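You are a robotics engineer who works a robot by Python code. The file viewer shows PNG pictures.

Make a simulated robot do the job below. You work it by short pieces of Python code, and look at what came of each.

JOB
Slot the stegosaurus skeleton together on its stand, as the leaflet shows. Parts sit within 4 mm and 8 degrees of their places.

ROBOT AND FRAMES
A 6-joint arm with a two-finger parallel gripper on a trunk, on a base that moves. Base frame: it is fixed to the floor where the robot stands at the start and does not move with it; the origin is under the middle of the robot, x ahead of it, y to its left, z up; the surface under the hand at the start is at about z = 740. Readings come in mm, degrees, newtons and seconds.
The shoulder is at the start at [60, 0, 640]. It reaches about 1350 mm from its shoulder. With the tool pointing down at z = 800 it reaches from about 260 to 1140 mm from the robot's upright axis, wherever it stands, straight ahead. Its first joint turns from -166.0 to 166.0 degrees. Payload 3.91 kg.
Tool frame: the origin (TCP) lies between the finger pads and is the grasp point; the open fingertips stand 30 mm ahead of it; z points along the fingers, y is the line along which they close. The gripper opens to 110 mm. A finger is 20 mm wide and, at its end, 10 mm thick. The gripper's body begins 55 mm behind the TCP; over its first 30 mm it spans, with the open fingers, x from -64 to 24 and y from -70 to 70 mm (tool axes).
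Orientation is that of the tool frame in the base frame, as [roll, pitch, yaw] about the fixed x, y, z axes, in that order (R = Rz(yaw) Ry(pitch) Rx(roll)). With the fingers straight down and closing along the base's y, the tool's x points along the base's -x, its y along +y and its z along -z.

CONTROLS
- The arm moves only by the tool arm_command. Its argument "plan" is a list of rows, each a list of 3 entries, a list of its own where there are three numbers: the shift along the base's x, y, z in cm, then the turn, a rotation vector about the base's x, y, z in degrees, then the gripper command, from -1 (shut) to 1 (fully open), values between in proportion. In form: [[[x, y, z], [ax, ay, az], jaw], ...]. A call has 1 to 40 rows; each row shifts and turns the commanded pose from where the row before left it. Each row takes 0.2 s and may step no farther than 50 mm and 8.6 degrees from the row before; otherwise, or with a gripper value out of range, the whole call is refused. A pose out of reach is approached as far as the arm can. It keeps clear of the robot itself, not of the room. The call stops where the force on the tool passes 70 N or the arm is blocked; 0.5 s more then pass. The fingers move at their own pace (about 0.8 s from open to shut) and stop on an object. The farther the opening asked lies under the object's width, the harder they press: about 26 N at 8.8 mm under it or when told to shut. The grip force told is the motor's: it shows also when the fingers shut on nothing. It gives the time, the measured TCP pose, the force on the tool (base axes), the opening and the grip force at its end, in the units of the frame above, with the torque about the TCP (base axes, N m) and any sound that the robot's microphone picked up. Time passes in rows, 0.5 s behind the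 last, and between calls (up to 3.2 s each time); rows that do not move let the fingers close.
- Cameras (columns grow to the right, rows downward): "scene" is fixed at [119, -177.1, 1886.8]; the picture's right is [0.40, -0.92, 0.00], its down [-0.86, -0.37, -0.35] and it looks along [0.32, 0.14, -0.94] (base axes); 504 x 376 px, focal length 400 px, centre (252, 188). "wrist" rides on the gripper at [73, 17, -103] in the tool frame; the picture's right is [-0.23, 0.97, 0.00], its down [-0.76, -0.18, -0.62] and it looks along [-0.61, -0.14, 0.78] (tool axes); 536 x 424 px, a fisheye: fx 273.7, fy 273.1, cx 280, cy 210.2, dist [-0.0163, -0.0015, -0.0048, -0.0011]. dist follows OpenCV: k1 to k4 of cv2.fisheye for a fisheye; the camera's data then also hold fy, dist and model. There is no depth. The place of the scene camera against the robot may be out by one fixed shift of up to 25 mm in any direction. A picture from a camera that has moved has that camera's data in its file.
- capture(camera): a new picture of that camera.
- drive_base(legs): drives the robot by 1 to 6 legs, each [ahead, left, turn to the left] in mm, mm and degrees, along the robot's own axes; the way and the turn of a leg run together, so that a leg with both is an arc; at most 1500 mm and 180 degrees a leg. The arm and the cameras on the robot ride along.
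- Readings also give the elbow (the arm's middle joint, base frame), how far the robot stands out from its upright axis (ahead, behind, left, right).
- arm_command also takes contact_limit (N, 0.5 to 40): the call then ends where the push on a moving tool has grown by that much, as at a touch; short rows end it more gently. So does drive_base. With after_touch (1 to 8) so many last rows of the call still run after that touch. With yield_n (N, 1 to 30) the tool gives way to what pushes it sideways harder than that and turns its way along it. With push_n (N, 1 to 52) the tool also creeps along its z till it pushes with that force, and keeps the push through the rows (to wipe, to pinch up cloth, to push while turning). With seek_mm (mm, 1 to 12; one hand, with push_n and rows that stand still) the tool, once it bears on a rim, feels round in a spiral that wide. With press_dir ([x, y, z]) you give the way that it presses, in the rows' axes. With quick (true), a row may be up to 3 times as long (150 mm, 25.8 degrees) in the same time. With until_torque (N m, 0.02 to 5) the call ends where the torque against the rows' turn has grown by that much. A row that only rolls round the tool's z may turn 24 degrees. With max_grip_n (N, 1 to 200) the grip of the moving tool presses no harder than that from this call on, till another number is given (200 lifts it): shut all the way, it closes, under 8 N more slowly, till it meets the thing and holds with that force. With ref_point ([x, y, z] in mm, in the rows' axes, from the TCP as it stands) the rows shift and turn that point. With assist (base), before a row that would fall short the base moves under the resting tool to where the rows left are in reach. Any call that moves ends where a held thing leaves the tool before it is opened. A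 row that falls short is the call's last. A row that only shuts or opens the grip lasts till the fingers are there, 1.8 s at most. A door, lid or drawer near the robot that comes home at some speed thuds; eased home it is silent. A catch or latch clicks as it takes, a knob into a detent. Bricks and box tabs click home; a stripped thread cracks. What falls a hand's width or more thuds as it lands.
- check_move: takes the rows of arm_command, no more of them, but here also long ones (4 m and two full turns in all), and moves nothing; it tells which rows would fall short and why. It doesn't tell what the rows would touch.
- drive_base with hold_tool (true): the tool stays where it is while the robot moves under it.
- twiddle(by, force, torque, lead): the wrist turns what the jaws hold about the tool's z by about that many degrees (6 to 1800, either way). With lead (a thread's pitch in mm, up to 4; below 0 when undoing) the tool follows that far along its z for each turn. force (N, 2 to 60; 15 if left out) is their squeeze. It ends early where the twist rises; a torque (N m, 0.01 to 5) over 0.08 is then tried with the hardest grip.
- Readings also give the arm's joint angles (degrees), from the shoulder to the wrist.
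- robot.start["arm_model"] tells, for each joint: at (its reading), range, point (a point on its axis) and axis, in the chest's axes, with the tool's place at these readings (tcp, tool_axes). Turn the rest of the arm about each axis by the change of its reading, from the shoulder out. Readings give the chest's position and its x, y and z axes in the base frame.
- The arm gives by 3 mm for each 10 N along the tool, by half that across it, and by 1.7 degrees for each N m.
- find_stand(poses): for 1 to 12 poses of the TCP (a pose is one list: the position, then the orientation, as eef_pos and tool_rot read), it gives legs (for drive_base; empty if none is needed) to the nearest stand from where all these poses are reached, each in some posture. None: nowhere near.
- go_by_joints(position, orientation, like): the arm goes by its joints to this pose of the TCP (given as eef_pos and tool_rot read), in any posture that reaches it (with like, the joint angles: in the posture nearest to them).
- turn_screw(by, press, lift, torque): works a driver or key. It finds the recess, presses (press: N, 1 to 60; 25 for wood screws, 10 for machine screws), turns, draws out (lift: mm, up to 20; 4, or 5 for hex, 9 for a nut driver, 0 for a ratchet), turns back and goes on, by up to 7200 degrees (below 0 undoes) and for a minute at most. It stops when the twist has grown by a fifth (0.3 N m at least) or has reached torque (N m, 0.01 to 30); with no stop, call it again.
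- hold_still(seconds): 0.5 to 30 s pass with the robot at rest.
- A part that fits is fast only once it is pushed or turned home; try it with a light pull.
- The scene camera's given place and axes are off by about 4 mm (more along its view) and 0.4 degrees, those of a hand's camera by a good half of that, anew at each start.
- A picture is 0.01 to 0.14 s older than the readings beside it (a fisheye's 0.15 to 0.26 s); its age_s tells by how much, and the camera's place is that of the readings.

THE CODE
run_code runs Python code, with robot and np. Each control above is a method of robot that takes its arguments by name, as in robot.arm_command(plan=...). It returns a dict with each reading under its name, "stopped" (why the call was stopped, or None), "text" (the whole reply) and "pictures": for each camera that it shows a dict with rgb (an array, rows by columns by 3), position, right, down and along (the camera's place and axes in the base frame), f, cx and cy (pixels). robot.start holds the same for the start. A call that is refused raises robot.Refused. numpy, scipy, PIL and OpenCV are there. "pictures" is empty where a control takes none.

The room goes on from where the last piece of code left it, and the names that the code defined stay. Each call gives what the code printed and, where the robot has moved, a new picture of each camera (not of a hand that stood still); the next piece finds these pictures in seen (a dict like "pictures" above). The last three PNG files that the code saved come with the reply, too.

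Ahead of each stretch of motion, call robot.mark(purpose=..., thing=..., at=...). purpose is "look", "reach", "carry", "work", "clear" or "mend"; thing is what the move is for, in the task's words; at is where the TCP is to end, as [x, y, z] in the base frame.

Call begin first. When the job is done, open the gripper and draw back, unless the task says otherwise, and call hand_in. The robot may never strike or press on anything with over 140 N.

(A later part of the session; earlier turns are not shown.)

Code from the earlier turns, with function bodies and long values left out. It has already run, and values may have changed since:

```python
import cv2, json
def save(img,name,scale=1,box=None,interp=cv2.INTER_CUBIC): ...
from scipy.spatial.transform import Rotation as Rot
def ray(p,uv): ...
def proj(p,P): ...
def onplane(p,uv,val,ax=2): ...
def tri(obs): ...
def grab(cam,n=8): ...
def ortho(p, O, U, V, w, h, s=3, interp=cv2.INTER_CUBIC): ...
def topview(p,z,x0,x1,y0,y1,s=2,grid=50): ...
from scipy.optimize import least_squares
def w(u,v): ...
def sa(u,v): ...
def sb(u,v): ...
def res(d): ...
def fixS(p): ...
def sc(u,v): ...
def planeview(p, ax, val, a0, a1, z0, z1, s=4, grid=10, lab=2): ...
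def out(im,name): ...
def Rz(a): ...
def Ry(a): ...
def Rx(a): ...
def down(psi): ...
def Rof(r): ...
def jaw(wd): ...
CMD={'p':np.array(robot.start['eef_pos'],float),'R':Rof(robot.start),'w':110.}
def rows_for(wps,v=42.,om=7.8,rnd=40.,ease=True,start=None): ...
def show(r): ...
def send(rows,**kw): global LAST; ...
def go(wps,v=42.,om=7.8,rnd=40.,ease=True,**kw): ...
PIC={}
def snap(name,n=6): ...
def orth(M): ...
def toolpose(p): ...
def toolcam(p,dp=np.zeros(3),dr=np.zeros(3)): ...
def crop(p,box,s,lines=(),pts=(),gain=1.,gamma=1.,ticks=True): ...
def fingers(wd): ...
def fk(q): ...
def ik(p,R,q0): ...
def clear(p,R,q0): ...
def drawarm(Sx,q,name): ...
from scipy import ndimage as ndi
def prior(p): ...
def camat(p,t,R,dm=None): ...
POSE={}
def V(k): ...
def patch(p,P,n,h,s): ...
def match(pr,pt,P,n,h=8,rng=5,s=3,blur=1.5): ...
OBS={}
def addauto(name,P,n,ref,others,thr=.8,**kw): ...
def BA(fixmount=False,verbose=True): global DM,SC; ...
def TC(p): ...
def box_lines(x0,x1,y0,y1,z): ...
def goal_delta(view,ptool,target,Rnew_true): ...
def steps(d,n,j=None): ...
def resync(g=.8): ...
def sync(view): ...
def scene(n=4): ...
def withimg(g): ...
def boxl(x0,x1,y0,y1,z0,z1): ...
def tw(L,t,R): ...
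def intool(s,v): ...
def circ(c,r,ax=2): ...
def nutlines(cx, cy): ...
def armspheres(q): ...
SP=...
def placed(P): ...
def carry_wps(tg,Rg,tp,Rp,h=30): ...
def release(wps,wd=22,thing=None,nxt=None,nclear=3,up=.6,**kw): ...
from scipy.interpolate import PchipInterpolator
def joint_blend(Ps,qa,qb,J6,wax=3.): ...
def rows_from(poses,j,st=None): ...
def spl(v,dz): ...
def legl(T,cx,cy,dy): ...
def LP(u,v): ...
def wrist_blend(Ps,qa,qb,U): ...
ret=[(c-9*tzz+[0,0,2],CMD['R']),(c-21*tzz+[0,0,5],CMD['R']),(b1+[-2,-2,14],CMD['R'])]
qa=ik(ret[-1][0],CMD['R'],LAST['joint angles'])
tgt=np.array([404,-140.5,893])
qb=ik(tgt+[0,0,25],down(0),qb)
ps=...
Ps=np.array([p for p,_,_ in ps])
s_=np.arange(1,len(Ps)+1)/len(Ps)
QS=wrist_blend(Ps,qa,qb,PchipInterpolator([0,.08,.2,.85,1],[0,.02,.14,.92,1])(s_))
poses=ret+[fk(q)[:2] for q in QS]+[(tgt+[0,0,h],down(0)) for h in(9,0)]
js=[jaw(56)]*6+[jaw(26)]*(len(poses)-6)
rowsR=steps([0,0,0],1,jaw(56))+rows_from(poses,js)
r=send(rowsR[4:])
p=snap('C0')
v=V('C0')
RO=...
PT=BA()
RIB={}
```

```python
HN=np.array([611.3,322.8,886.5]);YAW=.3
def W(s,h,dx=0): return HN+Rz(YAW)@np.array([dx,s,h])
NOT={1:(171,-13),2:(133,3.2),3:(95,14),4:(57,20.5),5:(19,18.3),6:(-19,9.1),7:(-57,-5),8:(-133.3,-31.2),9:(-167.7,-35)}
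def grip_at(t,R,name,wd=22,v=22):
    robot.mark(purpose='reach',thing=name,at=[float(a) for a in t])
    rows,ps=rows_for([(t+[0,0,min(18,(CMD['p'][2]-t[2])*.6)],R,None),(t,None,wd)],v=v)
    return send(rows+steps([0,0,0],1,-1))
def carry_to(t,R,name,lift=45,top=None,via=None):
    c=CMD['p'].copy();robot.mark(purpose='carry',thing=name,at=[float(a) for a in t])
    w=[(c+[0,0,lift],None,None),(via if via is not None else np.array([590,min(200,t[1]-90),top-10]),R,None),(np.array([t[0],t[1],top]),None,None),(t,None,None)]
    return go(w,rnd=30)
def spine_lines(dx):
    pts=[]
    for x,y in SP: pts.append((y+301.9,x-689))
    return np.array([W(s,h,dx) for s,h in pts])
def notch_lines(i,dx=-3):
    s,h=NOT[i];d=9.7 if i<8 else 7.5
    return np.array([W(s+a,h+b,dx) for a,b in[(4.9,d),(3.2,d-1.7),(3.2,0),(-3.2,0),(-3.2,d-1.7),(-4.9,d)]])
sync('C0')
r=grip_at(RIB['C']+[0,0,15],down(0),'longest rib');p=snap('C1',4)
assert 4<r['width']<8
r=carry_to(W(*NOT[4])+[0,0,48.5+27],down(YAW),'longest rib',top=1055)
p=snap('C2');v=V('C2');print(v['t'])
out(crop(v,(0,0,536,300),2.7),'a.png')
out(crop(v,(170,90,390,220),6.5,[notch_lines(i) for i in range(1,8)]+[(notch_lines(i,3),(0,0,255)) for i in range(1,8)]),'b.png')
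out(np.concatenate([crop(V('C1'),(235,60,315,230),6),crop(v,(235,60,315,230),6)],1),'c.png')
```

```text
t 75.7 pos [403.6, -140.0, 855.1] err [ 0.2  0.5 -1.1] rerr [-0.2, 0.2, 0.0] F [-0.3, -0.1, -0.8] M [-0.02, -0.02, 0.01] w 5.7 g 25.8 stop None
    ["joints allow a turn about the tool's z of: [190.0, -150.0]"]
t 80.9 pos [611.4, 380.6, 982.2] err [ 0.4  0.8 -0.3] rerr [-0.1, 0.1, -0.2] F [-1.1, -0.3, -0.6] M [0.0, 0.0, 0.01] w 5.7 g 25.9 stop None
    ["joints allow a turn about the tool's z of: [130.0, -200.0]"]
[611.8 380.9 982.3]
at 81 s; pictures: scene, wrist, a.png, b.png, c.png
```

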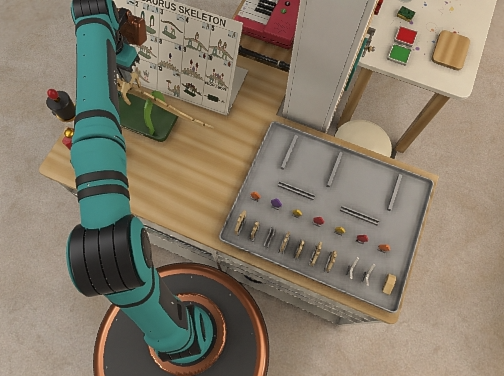

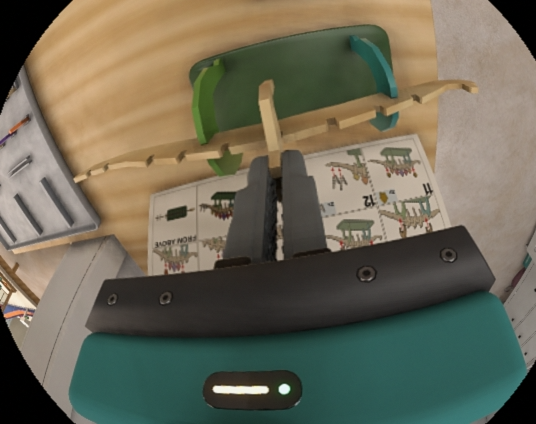

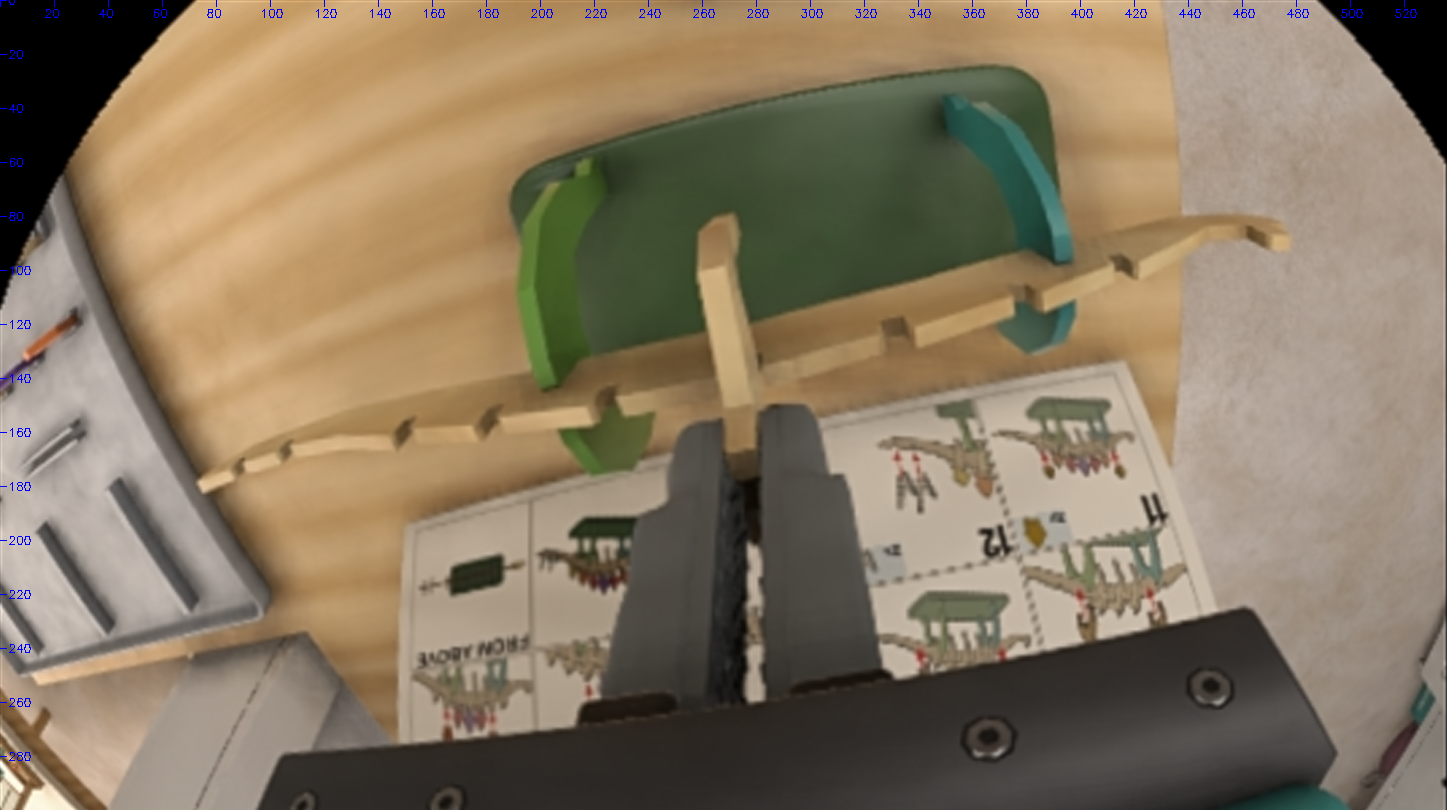

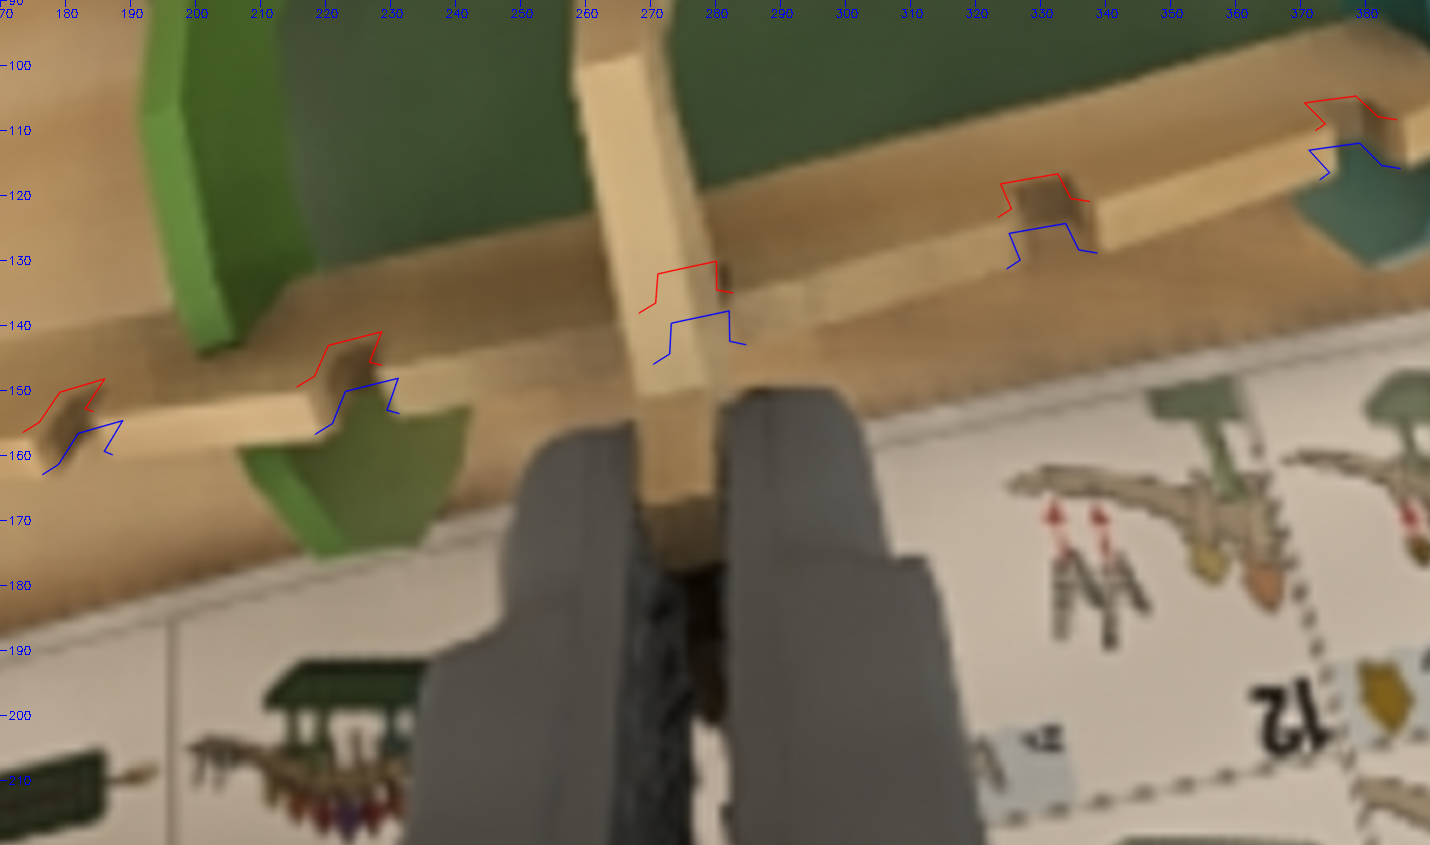

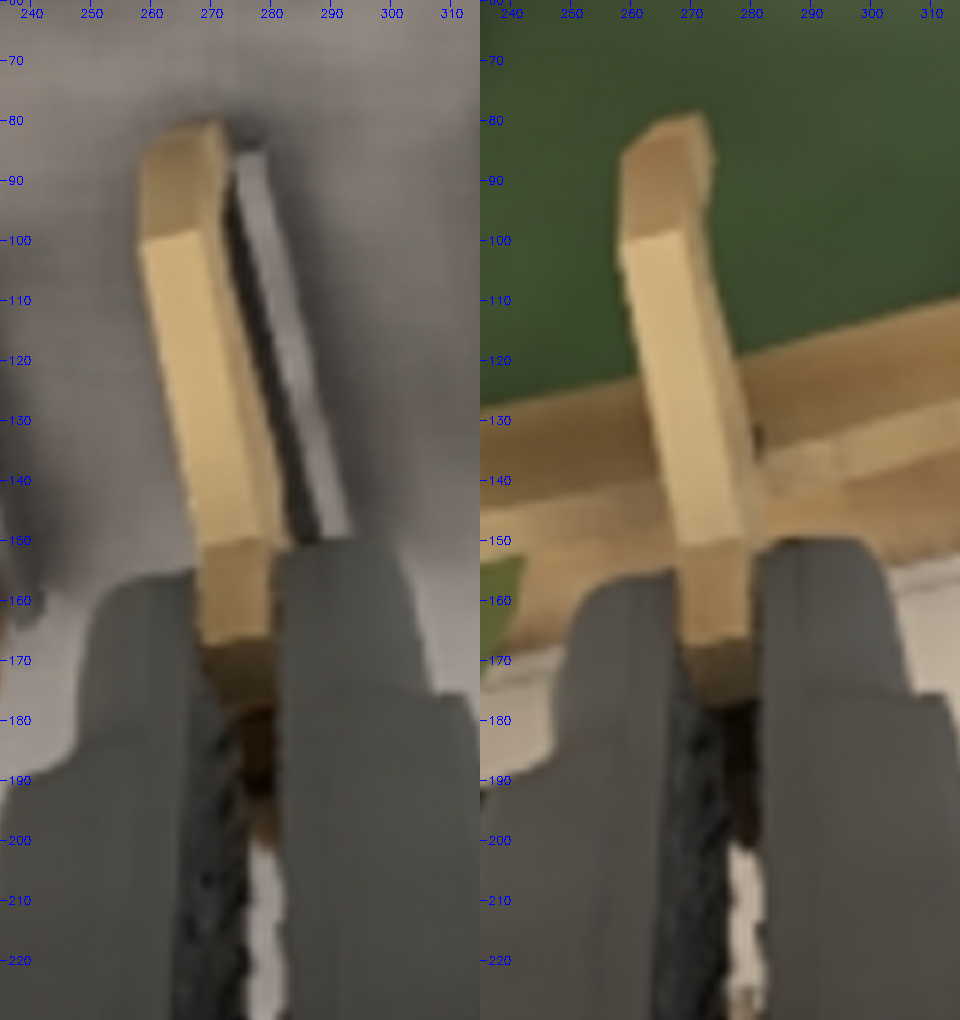

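```python
print('C0 prong outer edges',onplane(V('C0'),[(274.5,133.5),(282.3,164.8)],841.2).round(2).tolist())
print('in hand',onplane(TC(PIC['C2']),[(274.3,167.1),(279,201.4),(263.5,99.2),(273.5,150)],14.2).round(2).tolist())
def spview(v,i,sh,s=11,half=4.2,face=True):
    ims=[]
    for j in i:
        L=[notch_lines(j)+sh,(notch_lines(j,3)+sh,(0,0,255))]
        c=proj(v,W(*NOT[j])+[0,0,5]);b=(int(c[0])-15,int(c[1])-15,int(c[0])+15,int(c[1])+15)
        ims.append(np.concatenate([crop(v,b,s,L,gamma=1.3,gain=1.15,ticks=False),crop(v,b,s,[],gamma=1.3,gain=1.15,ticks=False)]))
    return np.concatenate(ims,1)
out(spview(v,[6,5,3,2],np.array([.2,.9,0]),s=12),'a.png')
# y of the held part's faces in the tool frame
for uv,z in [((258.9,100.3),45),((268.3,98.2),45),((268.5,167.8),14.2),((279.8,166.3),14.2),((267.7,150.8),29),((278.8,149.3),29)]: print(uv,onplane(TC(PIC['C2']),[uv],z)[0].round(2))
```

```text
C0 prong outer edges [[392.26, -140.31, 841.2], [414.53, -140.29, 841.2]]
in hand [[9.44, 0.42, 14.2], [-11.43, -2.08, 14.2], [43.78, 3.88, 14.2], [18.57, 2.23, 14.2]]
(258.9, 100.3) [36.  -2.3 45. ]
(268.3, 98.2) [35.9  2.9 45. ]
(268.5, 167.8) [ 9.7 -2.4 14.2]
(279.8, 166.3) [ 9.3  3.1 14.2]
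(267.7, 150.8) [11.8 -2.8 29. ]
(278.8, 149.3) [11.4  3.1 29. ]
at 81 s; pictures: a.png
```

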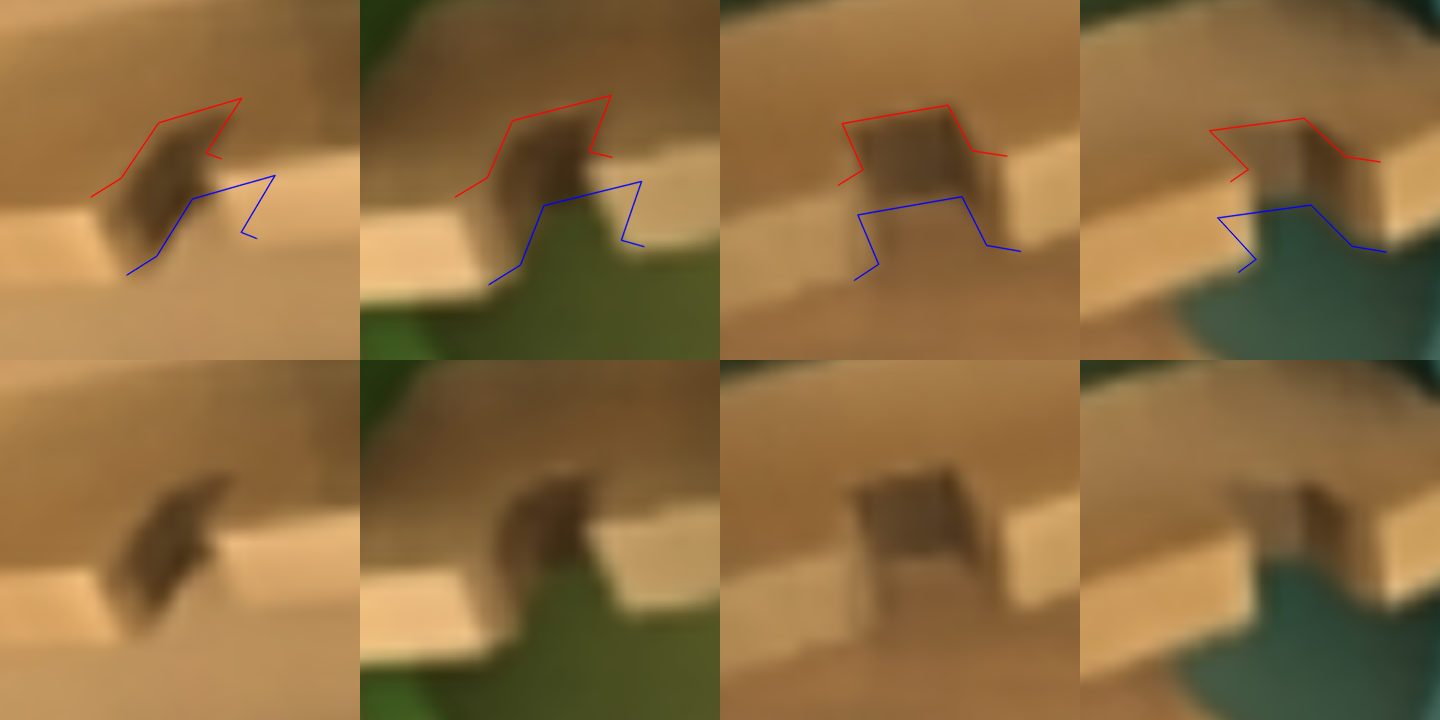

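```python
def localize(k,obs,sig=.3):
    """pose-only fit of view k to [(P,uv)]"""
    t0,R0_=prior(PIC[k]);P=np.array([o[0] for o in obs]);uv=np.array([o[1] for o in obs])
    def f(x):
        e=(proj(camat(PIC[k],t0+x[:3],Rot.from_rotvec(x[3:],degrees=True).as_matrix()@R0_),P)-uv)/sig
        return np.r_[x[:3]/.7,x[3:]/.12,(e/(1+e**2/4)**.25).ravel()]
    s=least_squares(f,np.zeros(6));x=s.x;POSE[k]=(t0+x[:3],Rot.from_rotvec(x[3:],degrees=True).as_matrix()@R0_)
    e=proj(V(k),P)-uv;return x.round(2).tolist(),len(obs),round(float(np.sqrt((e**2).mean())),2)
INTRAY=set('ABDEFG')
def loc_tray(k,ref='C0'):
    obs=[]
    for n_ in INTRAY:
        for j in(0,1):
            P=PT['rib%s%d'%(n_,j)];uv=proj(V(k),P)
            if not(10<uv[0]<525 and 10<uv[1]<225) or (225<uv[0]<325 and uv[1]>140): continue
            u,c=match(V(ref),V(k),P,[0,0,1],h=5,rng=3.5,s=4,blur=2)
            if c>.8: obs.append((P,u))
    return localize(k,obs) if len(obs)>2 else None
print(loc_tray('C1'));v1=V('C1');print(v1['t'],'rib in tool',(v1['R'].T@(RIB['C']-v1['t'])).round(2))
print('C1 prong edges',onplane(v1,[(274.2,167.3),(279,201.6)],841.2).round(2).tolist())
out(np.concatenate([crop(v1,(258,155,298,210),14,[box_lines(392.3,398.5,-143.5,-137.5,841.2),box_lines(408.3,414.5,-143.5,-137.5,841.2)],gamma=.6),crop(v1,(258,155,298,210),14,gamma=.6),crop(V('C0'),(262,118,298,173),14,[box_lines(392.3,398.5,-143.5,-137.5,841.2),box_lines(408.3,414.5,-143.5,-137.5,841.2)])],1),'a.png')
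SPM=np.array([(y+301.9,x-689) for x,y in SP])
def edge_samples(v,filled=()):
    S_=[]
    def seg(a,b,step=4.,m=1.5):
        a=np.array(a,float);b=np.array(b,float);L=np.linalg.norm(b-a);n=max(1,int((L-2*m)/step))
        for u in (np.arange(n)+.5)/n: S_.append((a+(b-a)*(m+u*(L-2*m))/L,(b-a)/L))
    top=[(5,6),(7,8),(9,10),(11,12),(13,14),(15,16),(17,18),(19,20),(20,21),(22,23),(24,25)]
    for i,j in top:
        for dx in(-3,3): seg((dx,*SPM[i]),(dx,*SPM[j]))
    for i,j in [(27,28),(28,29),(30,31),(31,32),(32,33),(34,35)]: seg((-3,*SPM[i]),(-3,*SPM[j]),m=6)
    cs=(v['position']-HN)[1]
    for i,(s,h) in NOT.items():
        if i in filled or abs(s-cs)<12: continue
        sg=np.sign(s-cs);d=9.7 if i<8 else 7.5
        for _ in range(3):
            seg((-3,s+sg*4.9,h+d),(3,s+sg*4.9,h+d),step=1.5,m=1.2);seg((3,s+sg*3.25,h+1),(3,s+sg*3.25,h+d-2),step=2.5,m=.5)
    return np.array([a for a,b in S_]),np.array([b for a,b in S_])
def find_edges(v,P,T,rng=3.):
    q=proj(v,P);t=proj(v,P+.5*T)-q;t/=np.linalg.norm(t,axis=1)[:,None];n=np.stack([-t[:,1],t[:,0]],1)
    g=np.arange(-rng-1,rng+1.01,.25);prof=0;img=np.log(v['f32'].astype(np.float32)+25)
    for a in(-1,0,1):
        uv=(q[:,None]+a*t[:,None]+g[None,:,None]*n[:,None]).astype(np.float32);prof=prof+cv2.remap(img,uv[...,0],uv[...,1],cv2.INTER_CUBIC)/3
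    G=np.linalg.norm(prof[:,8:]-prof[:,:-8],axis=2);gg=g[4:-4];G=ndi.gaussian_filter1d(G,1,axis=1)
    i=np.argmax(G*np.exp(-(gg/(rng*1.2))**2/2),1);ii=np.arange(len(P))
    for _ in range(4):
        i=np.clip(i,1,len(gg)-2);i=i+(G[ii,i+1]>G[ii,i]).astype(int)-(G[ii,i-1]>G[ii,i]).astype(int)
    ok=(i>0)&(i<len(gg)-1);i=np.clip(i,1,len(gg)-2)
    den=G[ii,i-1]-2*G[ii,i]+G[ii,i+1];d=gg[i]+.125*(G[ii,i-1]-G[ii,i+1])/np.where(np.abs(den)<1e-9,-1e-9,den)
    ok&=(G[ii,i]>.1)&(q[:,0]>8)&(q[:,0]<528)&(q[:,1]>6)&(np.hypot(q[:,0]-280,q[:,1]-210)<275)&(q[:,1]<275-(q[:,0]-100)*.135)
    return q+n*d[:,None],n,ok
def fit_spine(k,filled=(),mask=None,draw=None,x0=None):
    v=V(k);Pm,Tm=edge_samples(v,filled);x=np.zeros(6) if x0 is None else np.array(x0,float);c=np.array([0,57,0.])
    def X(x,P): return (P-c)@(Rot.from_rotvec(x[3:],degrees=True).as_matrix()@Rz(YAW)).T+Rz(YAW)@c+HN+x[:3]
    for it,rng in enumerate((3.,2.,1.5)):
        uv,n,ok=find_edges(v,X(x,Pm),Tm,rng)
        ok&=~((uv[:,0]>256)&(uv[:,0]<286)&(uv[:,1]>60))&~((uv[:,0]>228)&(uv[:,0]<322)&(uv[:,1]>146))
        if mask: ok&=~mask(uv)
        def f(x):
            e=((proj(v,X(x,Pm[ok]))-uv[ok])*n[ok]).sum(1)/.5
            return np.r_[e/(1+e**2)**.35*.6,x[:3]/[2,2,1.],x[3:]/[.25,.3,.4]]
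        x=least_squares(f,x).x
    e=((proj(v,X(x,Pm[ok]))-uv[ok])*n[ok]).sum(1)
    print(k,'spine fit',x.round(2).tolist(),'n',ok.sum(),'med|e|',np.median(np.abs(e)).round(2))
    if draw:
        b=draw;s=1400/(b[2]-b[0]);im=crop(v,b,s)
        for (u,w_),ee in zip(uv[ok],e): cv2.circle(im,(int((u-b[0])*s),int((w_-b[1])*s)),2,(0,255,0) if abs(ee)<.6 else (255,0,0),-1)
        out(im,'fit.png')
    return x,(lambda s,h,dx=0: X(x,np.array([[dx,s,h]],float))[0])
xs,Wf=fit_spine('C2',draw=(70,60,490,200));v=V('C2');print('notch in tool',(v['R'].T@(Wf(*NOT[4])-v['t'])).round(2))
```

```text
([-0.56, 0.58, -1.2, -0.06, 0.03, -0.03], 9, 0.4)
[ 403.5 -139.2  854.4] rib in tool [ 0.1 -1.2 13.2]
C1 prong edges [[393.61, -138.8, 841.2], [414.31, -141.23, 841.2]]
C2 spine fit [0.37, 0.63, 0.1, 0.23, -0.25, 0.49] n 290 med|e| 0.16
notch in tool [ 0.5 -0.4 75.2]
at 81 s; pictures: a.png, fit.png
```

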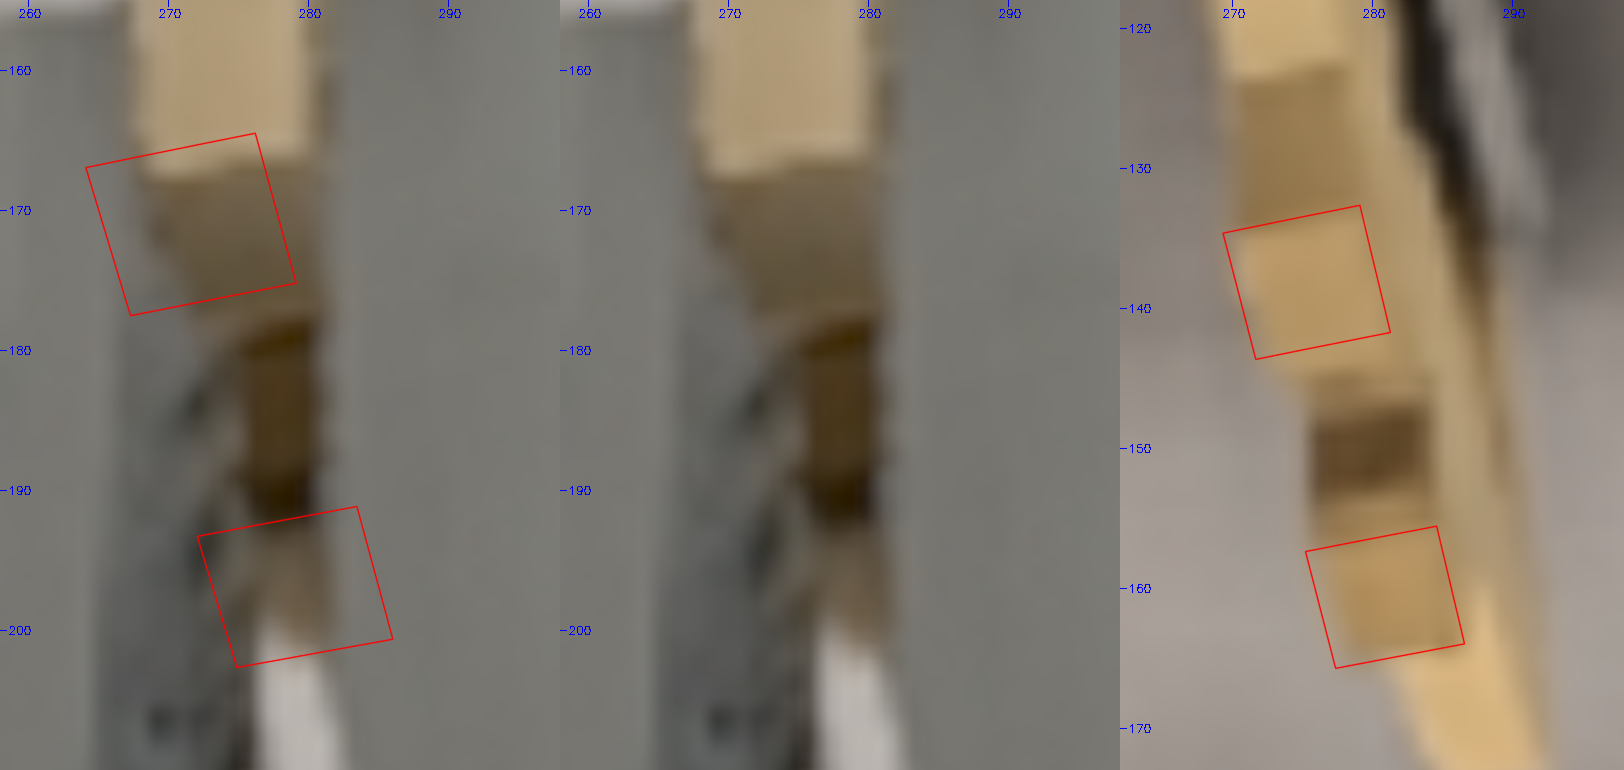

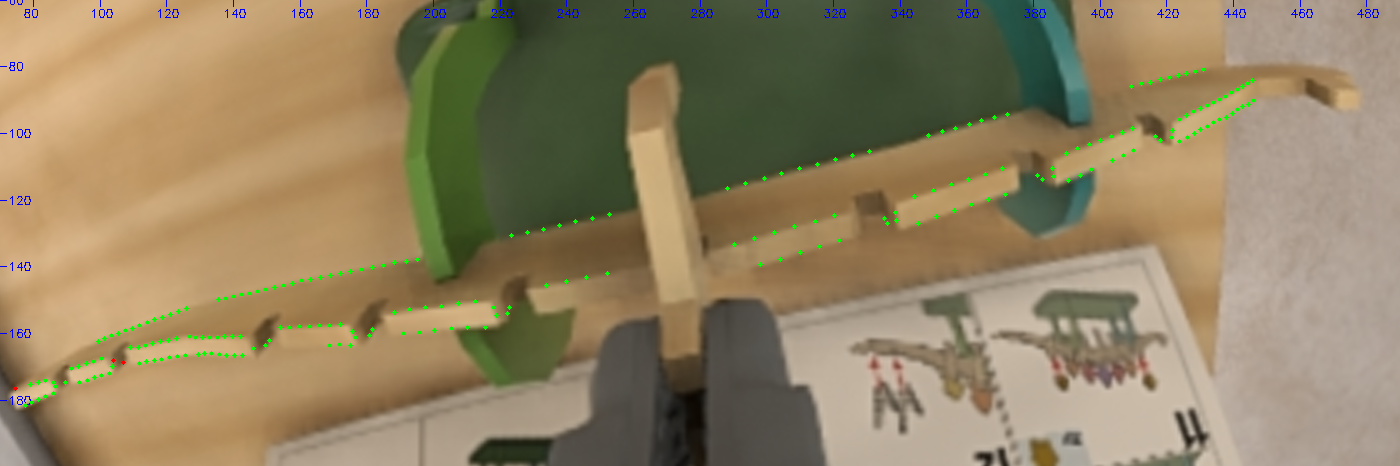

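```python
def insert(view,dtool,dz,name,yaw=0.,lim=6,extra=5):
    v=V(view);sync(view);d=v['R']@np.array([dtool[0],dtool[1],0.]);d[2]=0
    z0=v['t'][2];robot.mark(purpose='carry',thing=name,at=[float(a) for a in v['t']+d-[0,0,dz]])
    j=jaw(CMD['w']);n=int(np.ceil((dz-5)/3.6))
    rows=[[list(map(float,(d+[0,0,-2])/10)),[0,0,float(yaw)],j]]+steps([0,0,-(dz-5)],n)+steps([0,0,-(3+extra)],4)
    r=send(rows,contact_limit=lim)
    if r['stopped']: CMD['R']=Rz(yaw)@CMD['R']
    print('went down',round(z0-r['eef_pos'][2],1),'of',round(dz,1))
    return r
r=insert('C2',[.9,-.7],28.5,'longest rib',yaw=.5)
p=snap('C3',4);xs,Wf=fit_spine('C3',filled=(4,),draw=(70,60,490,220));v=V('C3');print('notch in tool',(v['R'].T@(Wf(*NOT[4])-v['t'])).round(2))
out(np.concatenate([crop(V('C2'),(235,60,315,230),6),crop(v,(235,60,315,230),6)],1),'c.png')
```

```text
t 84.0 pos [610.1, 380.0, 953.5] err [0. 0. 0.] rerr [-0.16, -0.01, 0.52] F [-0.5, 1.1, 2.3] M [0.01, -0.01, -0.02] w 5.7 g 26.7 stop stopped in row 12: the force on the tool changed by as much as was asked; the commanded pose now lies on the row's line, as far along as the tool got
    ["joints allow a turn about the tool's z of: [130.0, -200.0]", "stopped in row 12: the force on the tool changed by as much as was asked; the commanded pose now lies on the row's line, as far along as the tool got"]
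went down 28.8 of 28.5
C3 spine fit [0.03, 0.74, -0.01, 0.1, -0.07, 0.37] n 281 med|e| 0.14
notch in tool [-0.6  0.5 46.8]
at 84 s; pictures: scene, wrist, fit.png, c.png
```

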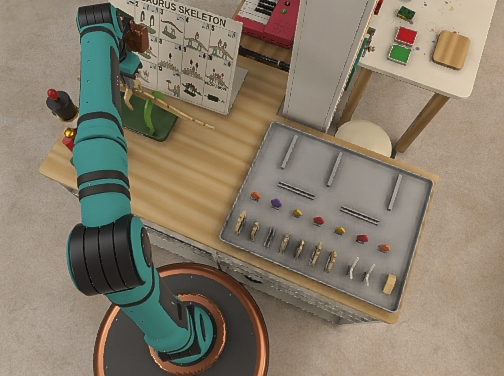

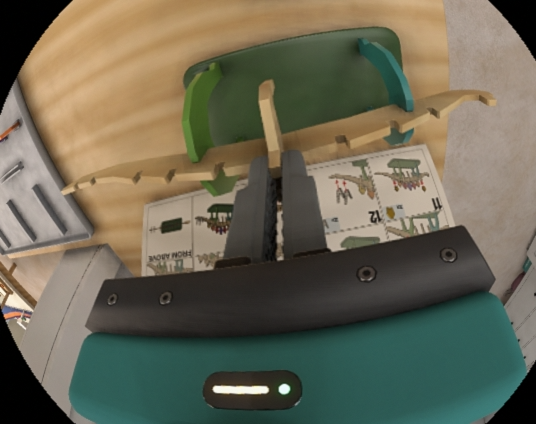

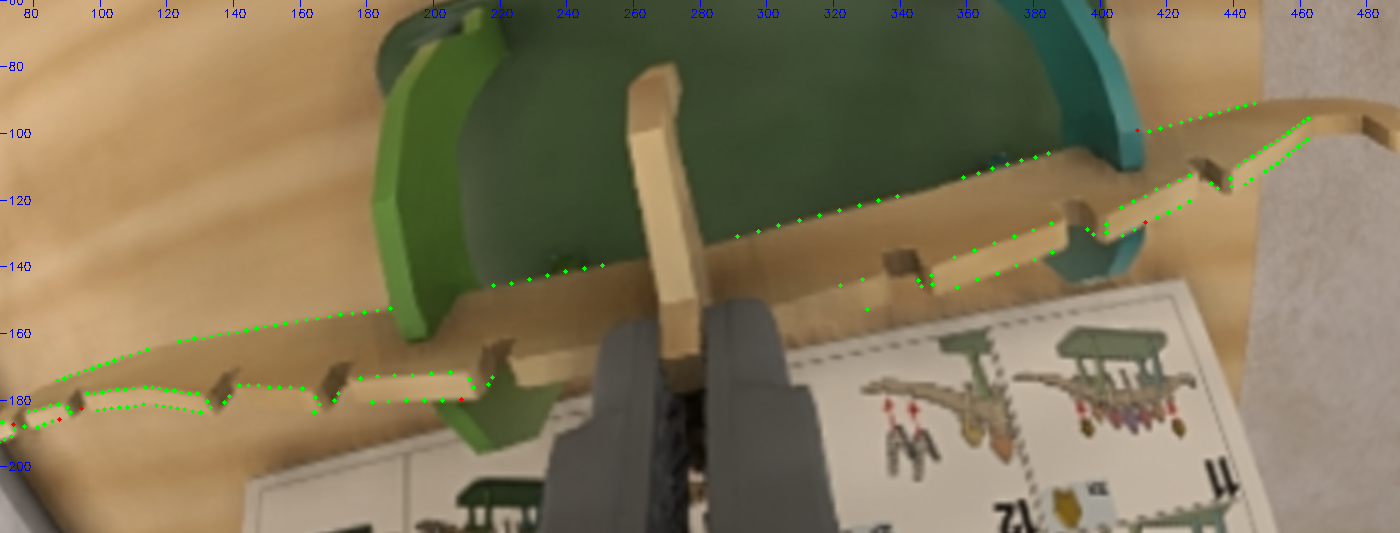

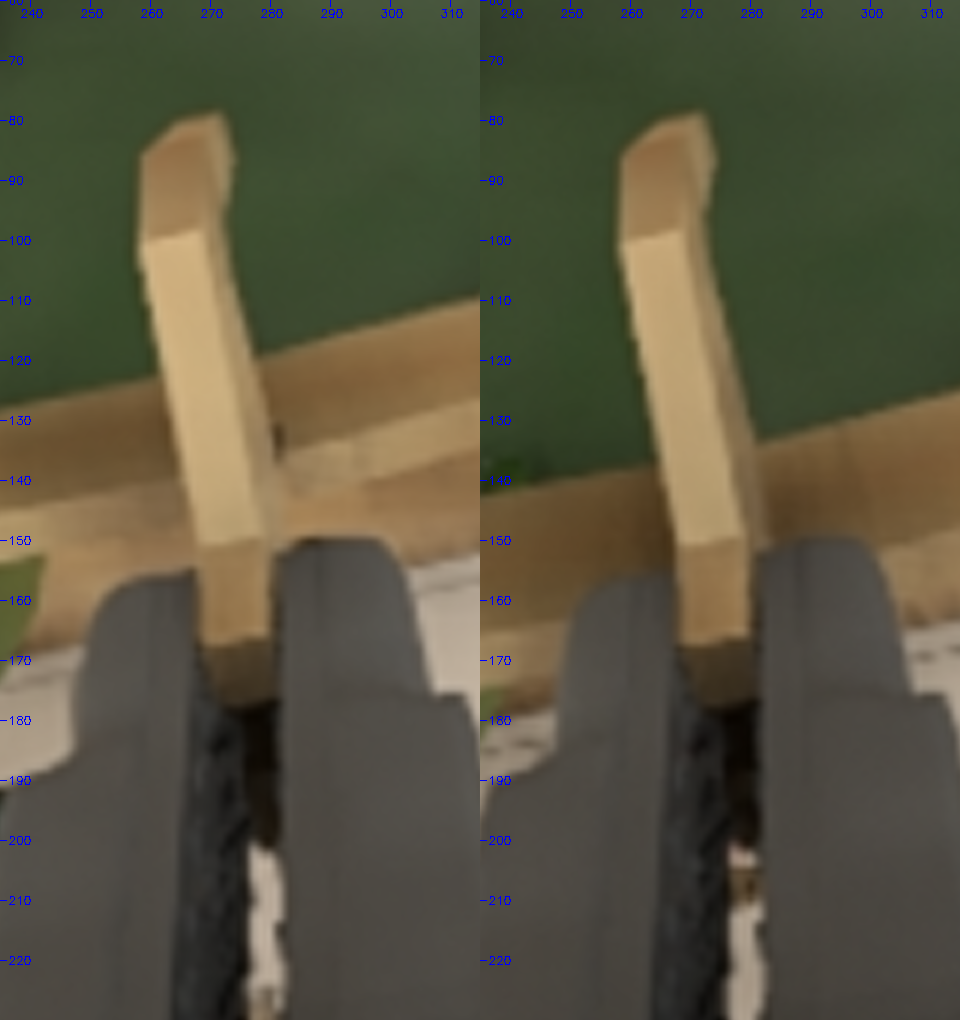

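```python
HN=np.array([611.9,323.5,886.4]);YAW=.7
TOPS={n_:RIB[n_][2] for n_ in 'ABDEFG'}
def letgo(name,top,wd=18):
    c=CMD['p'].copy();robot.mark(purpose='clear',thing=name,at=[float(c[0]),float(c[1]),float(top)])
    return steps([0,0,.5],1,jaw(wd)),dict(p=c+[0,0,.5],R=CMD['R'],w=float(wd))
def next_pick(prev,view,top,t,R,name,wd=22,over=50,open_=18,mid=None):
    sync(view);CMD['p']=CMD['p']-[0,0,.5]
    rows,st=letgo(prev,top,open_);r=send(rows)
    robot.mark(purpose='reach',thing=name,at=[float(a) for a in t]);c=CMD['p']
    w=[(np.array([c[0],c[1],top]),None,None)]
    w+=mid if mid is not None else [(np.array([590,c[1]-110,top+3]),None,wd)]
    w+=[(t+[0,0,over+15],R,wd),(t+[0,0,over-25],None,None)]
    rows,ps=rows_for(w,rnd=28)
    rows=rows[:-2];last=ps[-3][0];rem=last[2]-t[2]
    tail=[(t+[0,0,rem*f],R) for f in(.58,.27,.08,0)]
    rows+=rows_from(tail,jaw(wd),st=dict(p=last,R=ps[-3][1]))
    return send(rows)
def close(): return send(steps([0,0,0],1,-1))
def rib_inhand(k,n_,kgrip):
    v1=V(kgrip);est=v1['R'].T@(RIB[n_]-v1['t'])
    im=PIC[k]['f32'].mean(2);pr=im[:,272:277].mean(1);g=pr[2:]-pr[:-2];rng=np.arange(158,174);i=rng[np.argmin(g[rng-1])]
    y0,y1,y2=g[i-2],g[i-1],g[i];vv=i+.5*(y0-y2)/(y0-2*y1+y2)
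    x=onplane(TC(PIC[k]),[(274.3,vv)],est[2])[0][0]
    return est,vv,x
print(rib_inhand('C2','C','C1'))
t=RIB['A']+[0,0,14.5]
r=next_pick('longest rib','C3',990,t,down(0),'second-longest rib')
p=snap('A0',4);print(loc_tray('A0'));v=V('A0');print(v['t'],'rib in tool',(v['R'].T@(RIB['A']-v['t'])).round(2))
out(crop(v,(60,0,400,260),4,[box_lines(RIB[n_][0]-11.1,RIB[n_][0]+11.1,RIB[n_][1]-3,RIB[n_][1]+3,RIB[n_][2]) for n_ in 'ABDEFG']),'a.png')
```

```text
(array([ 0.1, -1.2, 13.2]), np.float64(167.11359056085348), np.float64(9.955124816890539))
t 84.6 pos [610.1, 380.4, 953.8] err [-0.4  0.2  0. ] rerr [-0.07, -0.06, 0.06] F [0.4, -1.0, 0.1] M [0.02, 0.02, -0.02] w 18.5 g 0.1 stop None
    ["joints allow a turn about the tool's z of: [130.0, -200.0]"]
t 89.3 pos [402.3, -49.0, 843.4] err [-0.7 -0.5 -1.2] rerr [0.2, -0.2, 0.0] F [-0.3, 0.5, 0.0] M [-0.02, 0.0, 0.01] w 22.4 g 0.0 stop None
    ["joints allow a turn about the tool's z of: [180.0, -160.0]"]
([-0.24, -0.37, -0.08, 0.01, 0.0, -0.01], 3, 0.37)
[402.8 -48.5 843.3] rib in tool [-0.1 -0.1 13.2]
at 89 s; pictures: scene, wrist, a.png
```

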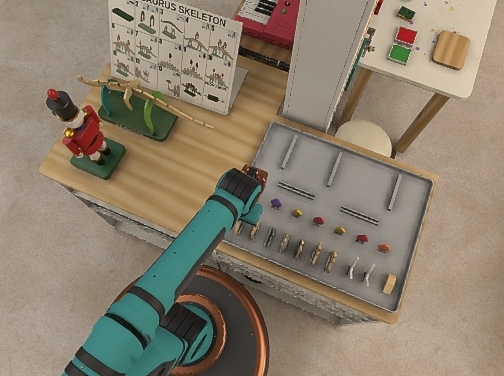

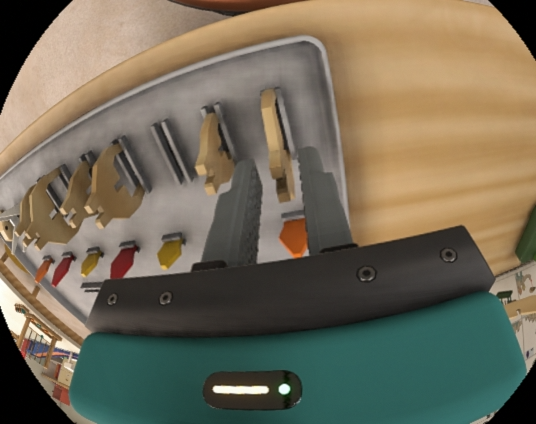

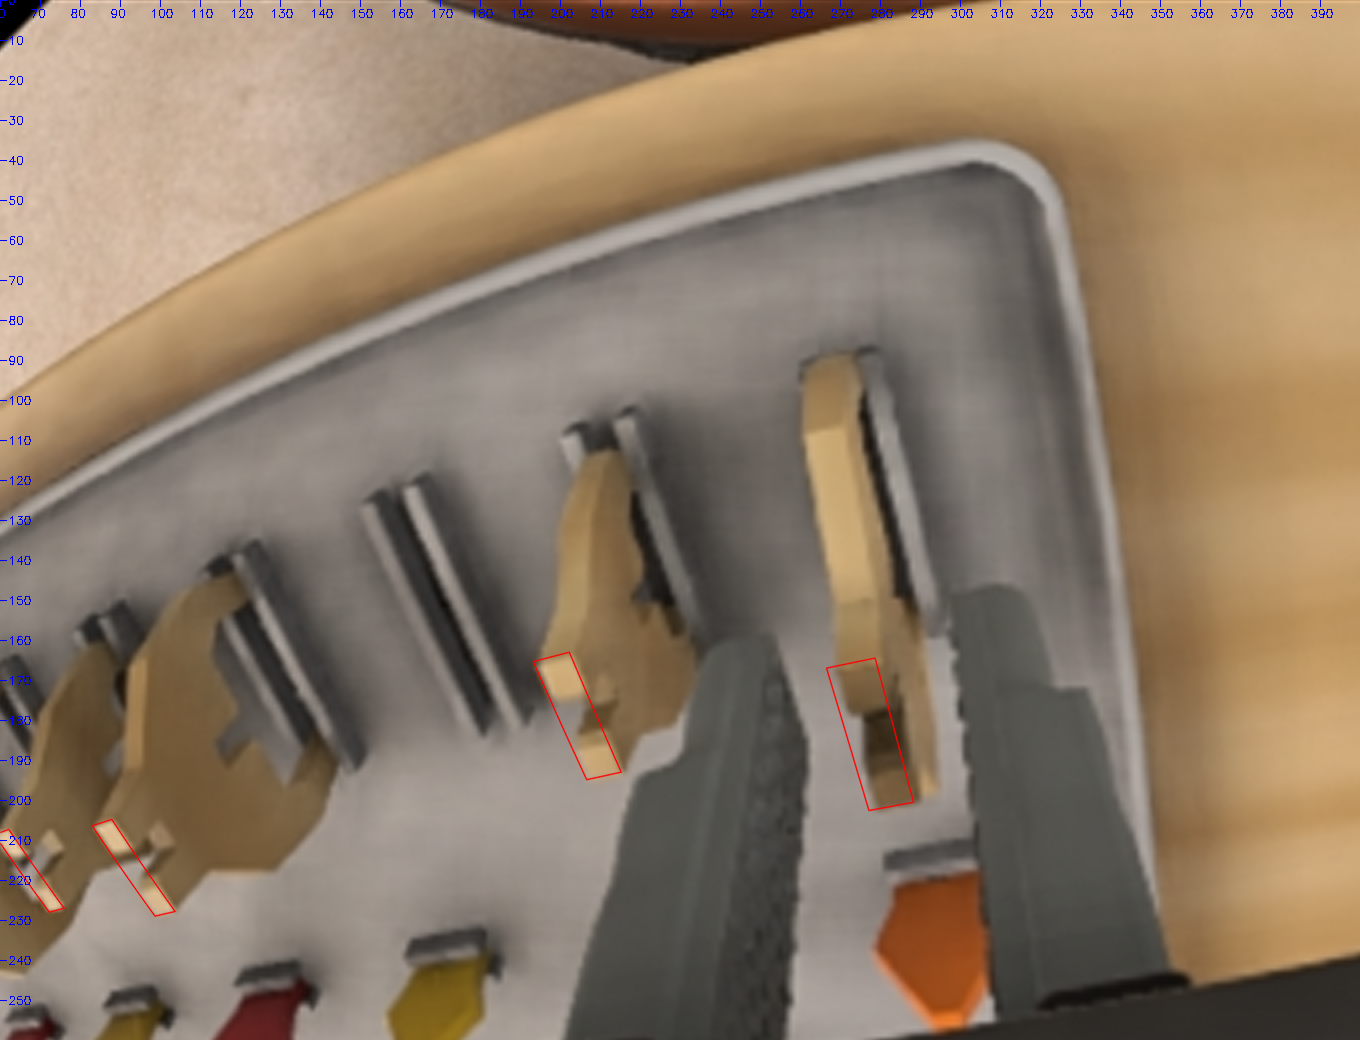

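```python
FILLED={4};PLACED_TOP={4:940.4}
def rib_carry(n_,i,name):
    r=close();assert 4<r['width']<8,'no grip'
    INTRAY.discard(n_);snap(n_+'1',3);print(loc_tray(n_+'1'))
    foot=CMD['p'][2]-746
    ahead=[RIB[m][2] for m in INTRAY if RIB[m][1]>RIB[n_][1]]
    lift=max([812]+ahead)+12-746 if ahead else 60
    tn=W(*NOT[i]);over=[z for j,z in PLACED_TOP.items() if j>i]+[W(*NOT[j])[2]+10 for j in NOT if j>=i]+[901 if i<6 else 0]
    top=max(max(over)+foot+20,tn[2]+47+27+25)
    r=carry_to(tn+[0,0,47+27],down(YAW),name,lift=lift,top=top)
    assert r['stopped'] is None
    snap(n_+'2');xs,Wf=fit_spine(n_+'2',filled=FILLED,draw=(70,60,490,220));v=V(n_+'2')
    nt=v['R'].T@(Wf(*NOT[i])-v['t']);est,vv,x=rib_inhand(n_+'2',n_,n_+'1')
    d=np.array([nt[0]-(x-10.5),nt[1]-.45]);dz=nt[2]-(est[2]+33.5)
    print('notch',nt.round(2),'inhand',est.round(2),round(vv,1),round(x-10.5,2),'-> d',d.round(2),'dz',round(dz,1))
    return d,dz
def rib_seat(n_,i,d,dz,name,lim=6,extra=5):
    r=insert(n_+'2',d,dz,name,lim=lim,extra=extra)
    snap(n_+'3',4);FILLED.add(i);xs,Wf=fit_spine(n_+'3',filled=FILLED,draw=(70,60,490,220));v=V(n_+'3')
    est,vv,x=rib_inhand(n_+'3',n_,n_+'1')
    print('notch in tool',(v['R'].T@(Wf(*NOT[i])-v['t'])).round(2),'expected',round(x-10.5,2),.45,round(est[2]+33.5,1),'edge px',round(vv,1))
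    PLACED_TOP[i]=W(*NOT[i])[2]+33.5
d,dz=rib_carry('A',3,'second-longest rib')
```

```text
t 89.8 pos [403.4, -48.2, 843.8] err [ 0.4  0.3 -0.8] rerr [0.2, -0.1, 0.0] F [0.3, -0.9, 1.3] M [-0.03, 0.04, -0.04] w 5.1 g 26.6 stop None
    ['mean force: [0.15, -0.56, -0.11]', "joints allow a turn about the tool's z of: [180.0, -160.0]"]
([-0.85, 0.23, -1.2, 0.1, 0.01, -0.06], 3, 0.41)
t 94.7 pos [612.8, 419.1, 974.6] err [2.1 0.6 0.2] rerr [-0.1, -0.0, 0.4] F [0.4, 0.1, -1.2] M [-0.01, -0.01, -0.05] w 5.1 g 25.8 stop None
    ["joints allow a turn about the tool's z of: [130.0, -200.0]"]
A2 spine fit [0.34, 0.77, 0.88, 0.11, -0.18, 0.01] n 251 med|e| 0.16
notch [ 1.   0.4 73. ] inhand [ 0.  -0.9 12.6] 168.7 -1.04 -> d [ 2.  -0.1] dz 26.9
at 95 s; pictures: scene, wrist, fit.png
```

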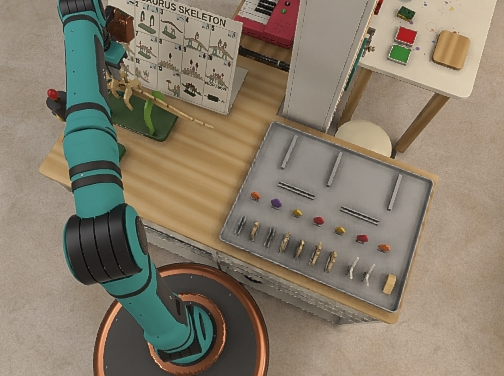

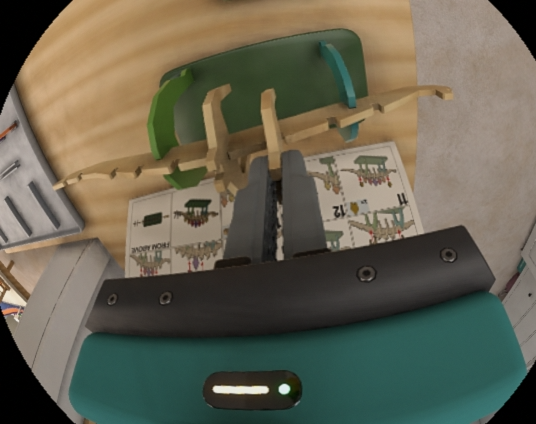

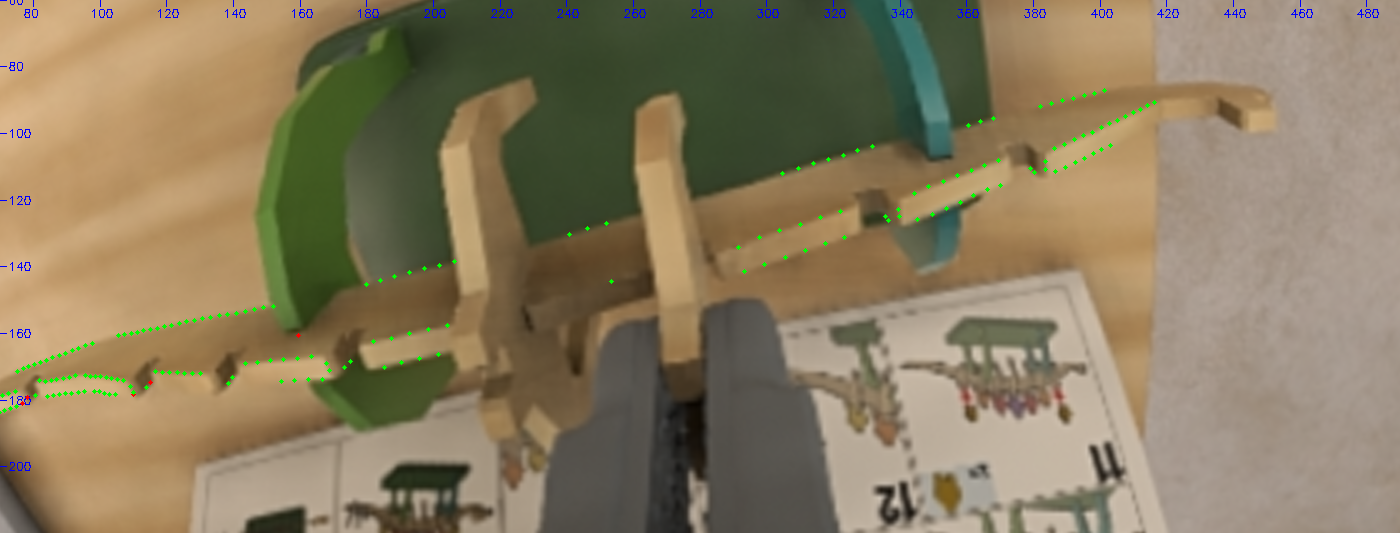

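```python
rib_seat('A',3,d,dz,'second-longest rib')
```

```text
t 97.9 pos [609.2, 418.0, 945.9] err [0. 0. 0.] rerr [-0.04, -0.14, 0.07] F [1.3, -0.1, 1.9] M [0.04, -0.08, -0.02] w 5.1 g 26.0 stop stopped in row 12: the force on the tool changed by as much as was asked; the commanded pose now lies on the row's line, as far along as the tool got
    ["joints allow a turn about the tool's z of: [130.0, -200.0]", "stopped in row 12: the force on the tool changed by as much as was asked; the commanded pose now lies on the row's line, as far along as the tool got"]
went down 28.4 of 26.9
A3 spine fit [0.36, 0.26, -0.4, 0.11, -0.88, 0.46] n 245 med|e| 0.19
notch in tool [-0.8  0.4 46.3] expected -1.04 0.45 46.1 edge px 168.7
at 98 s; pictures: scene, wrist, fit.png
```

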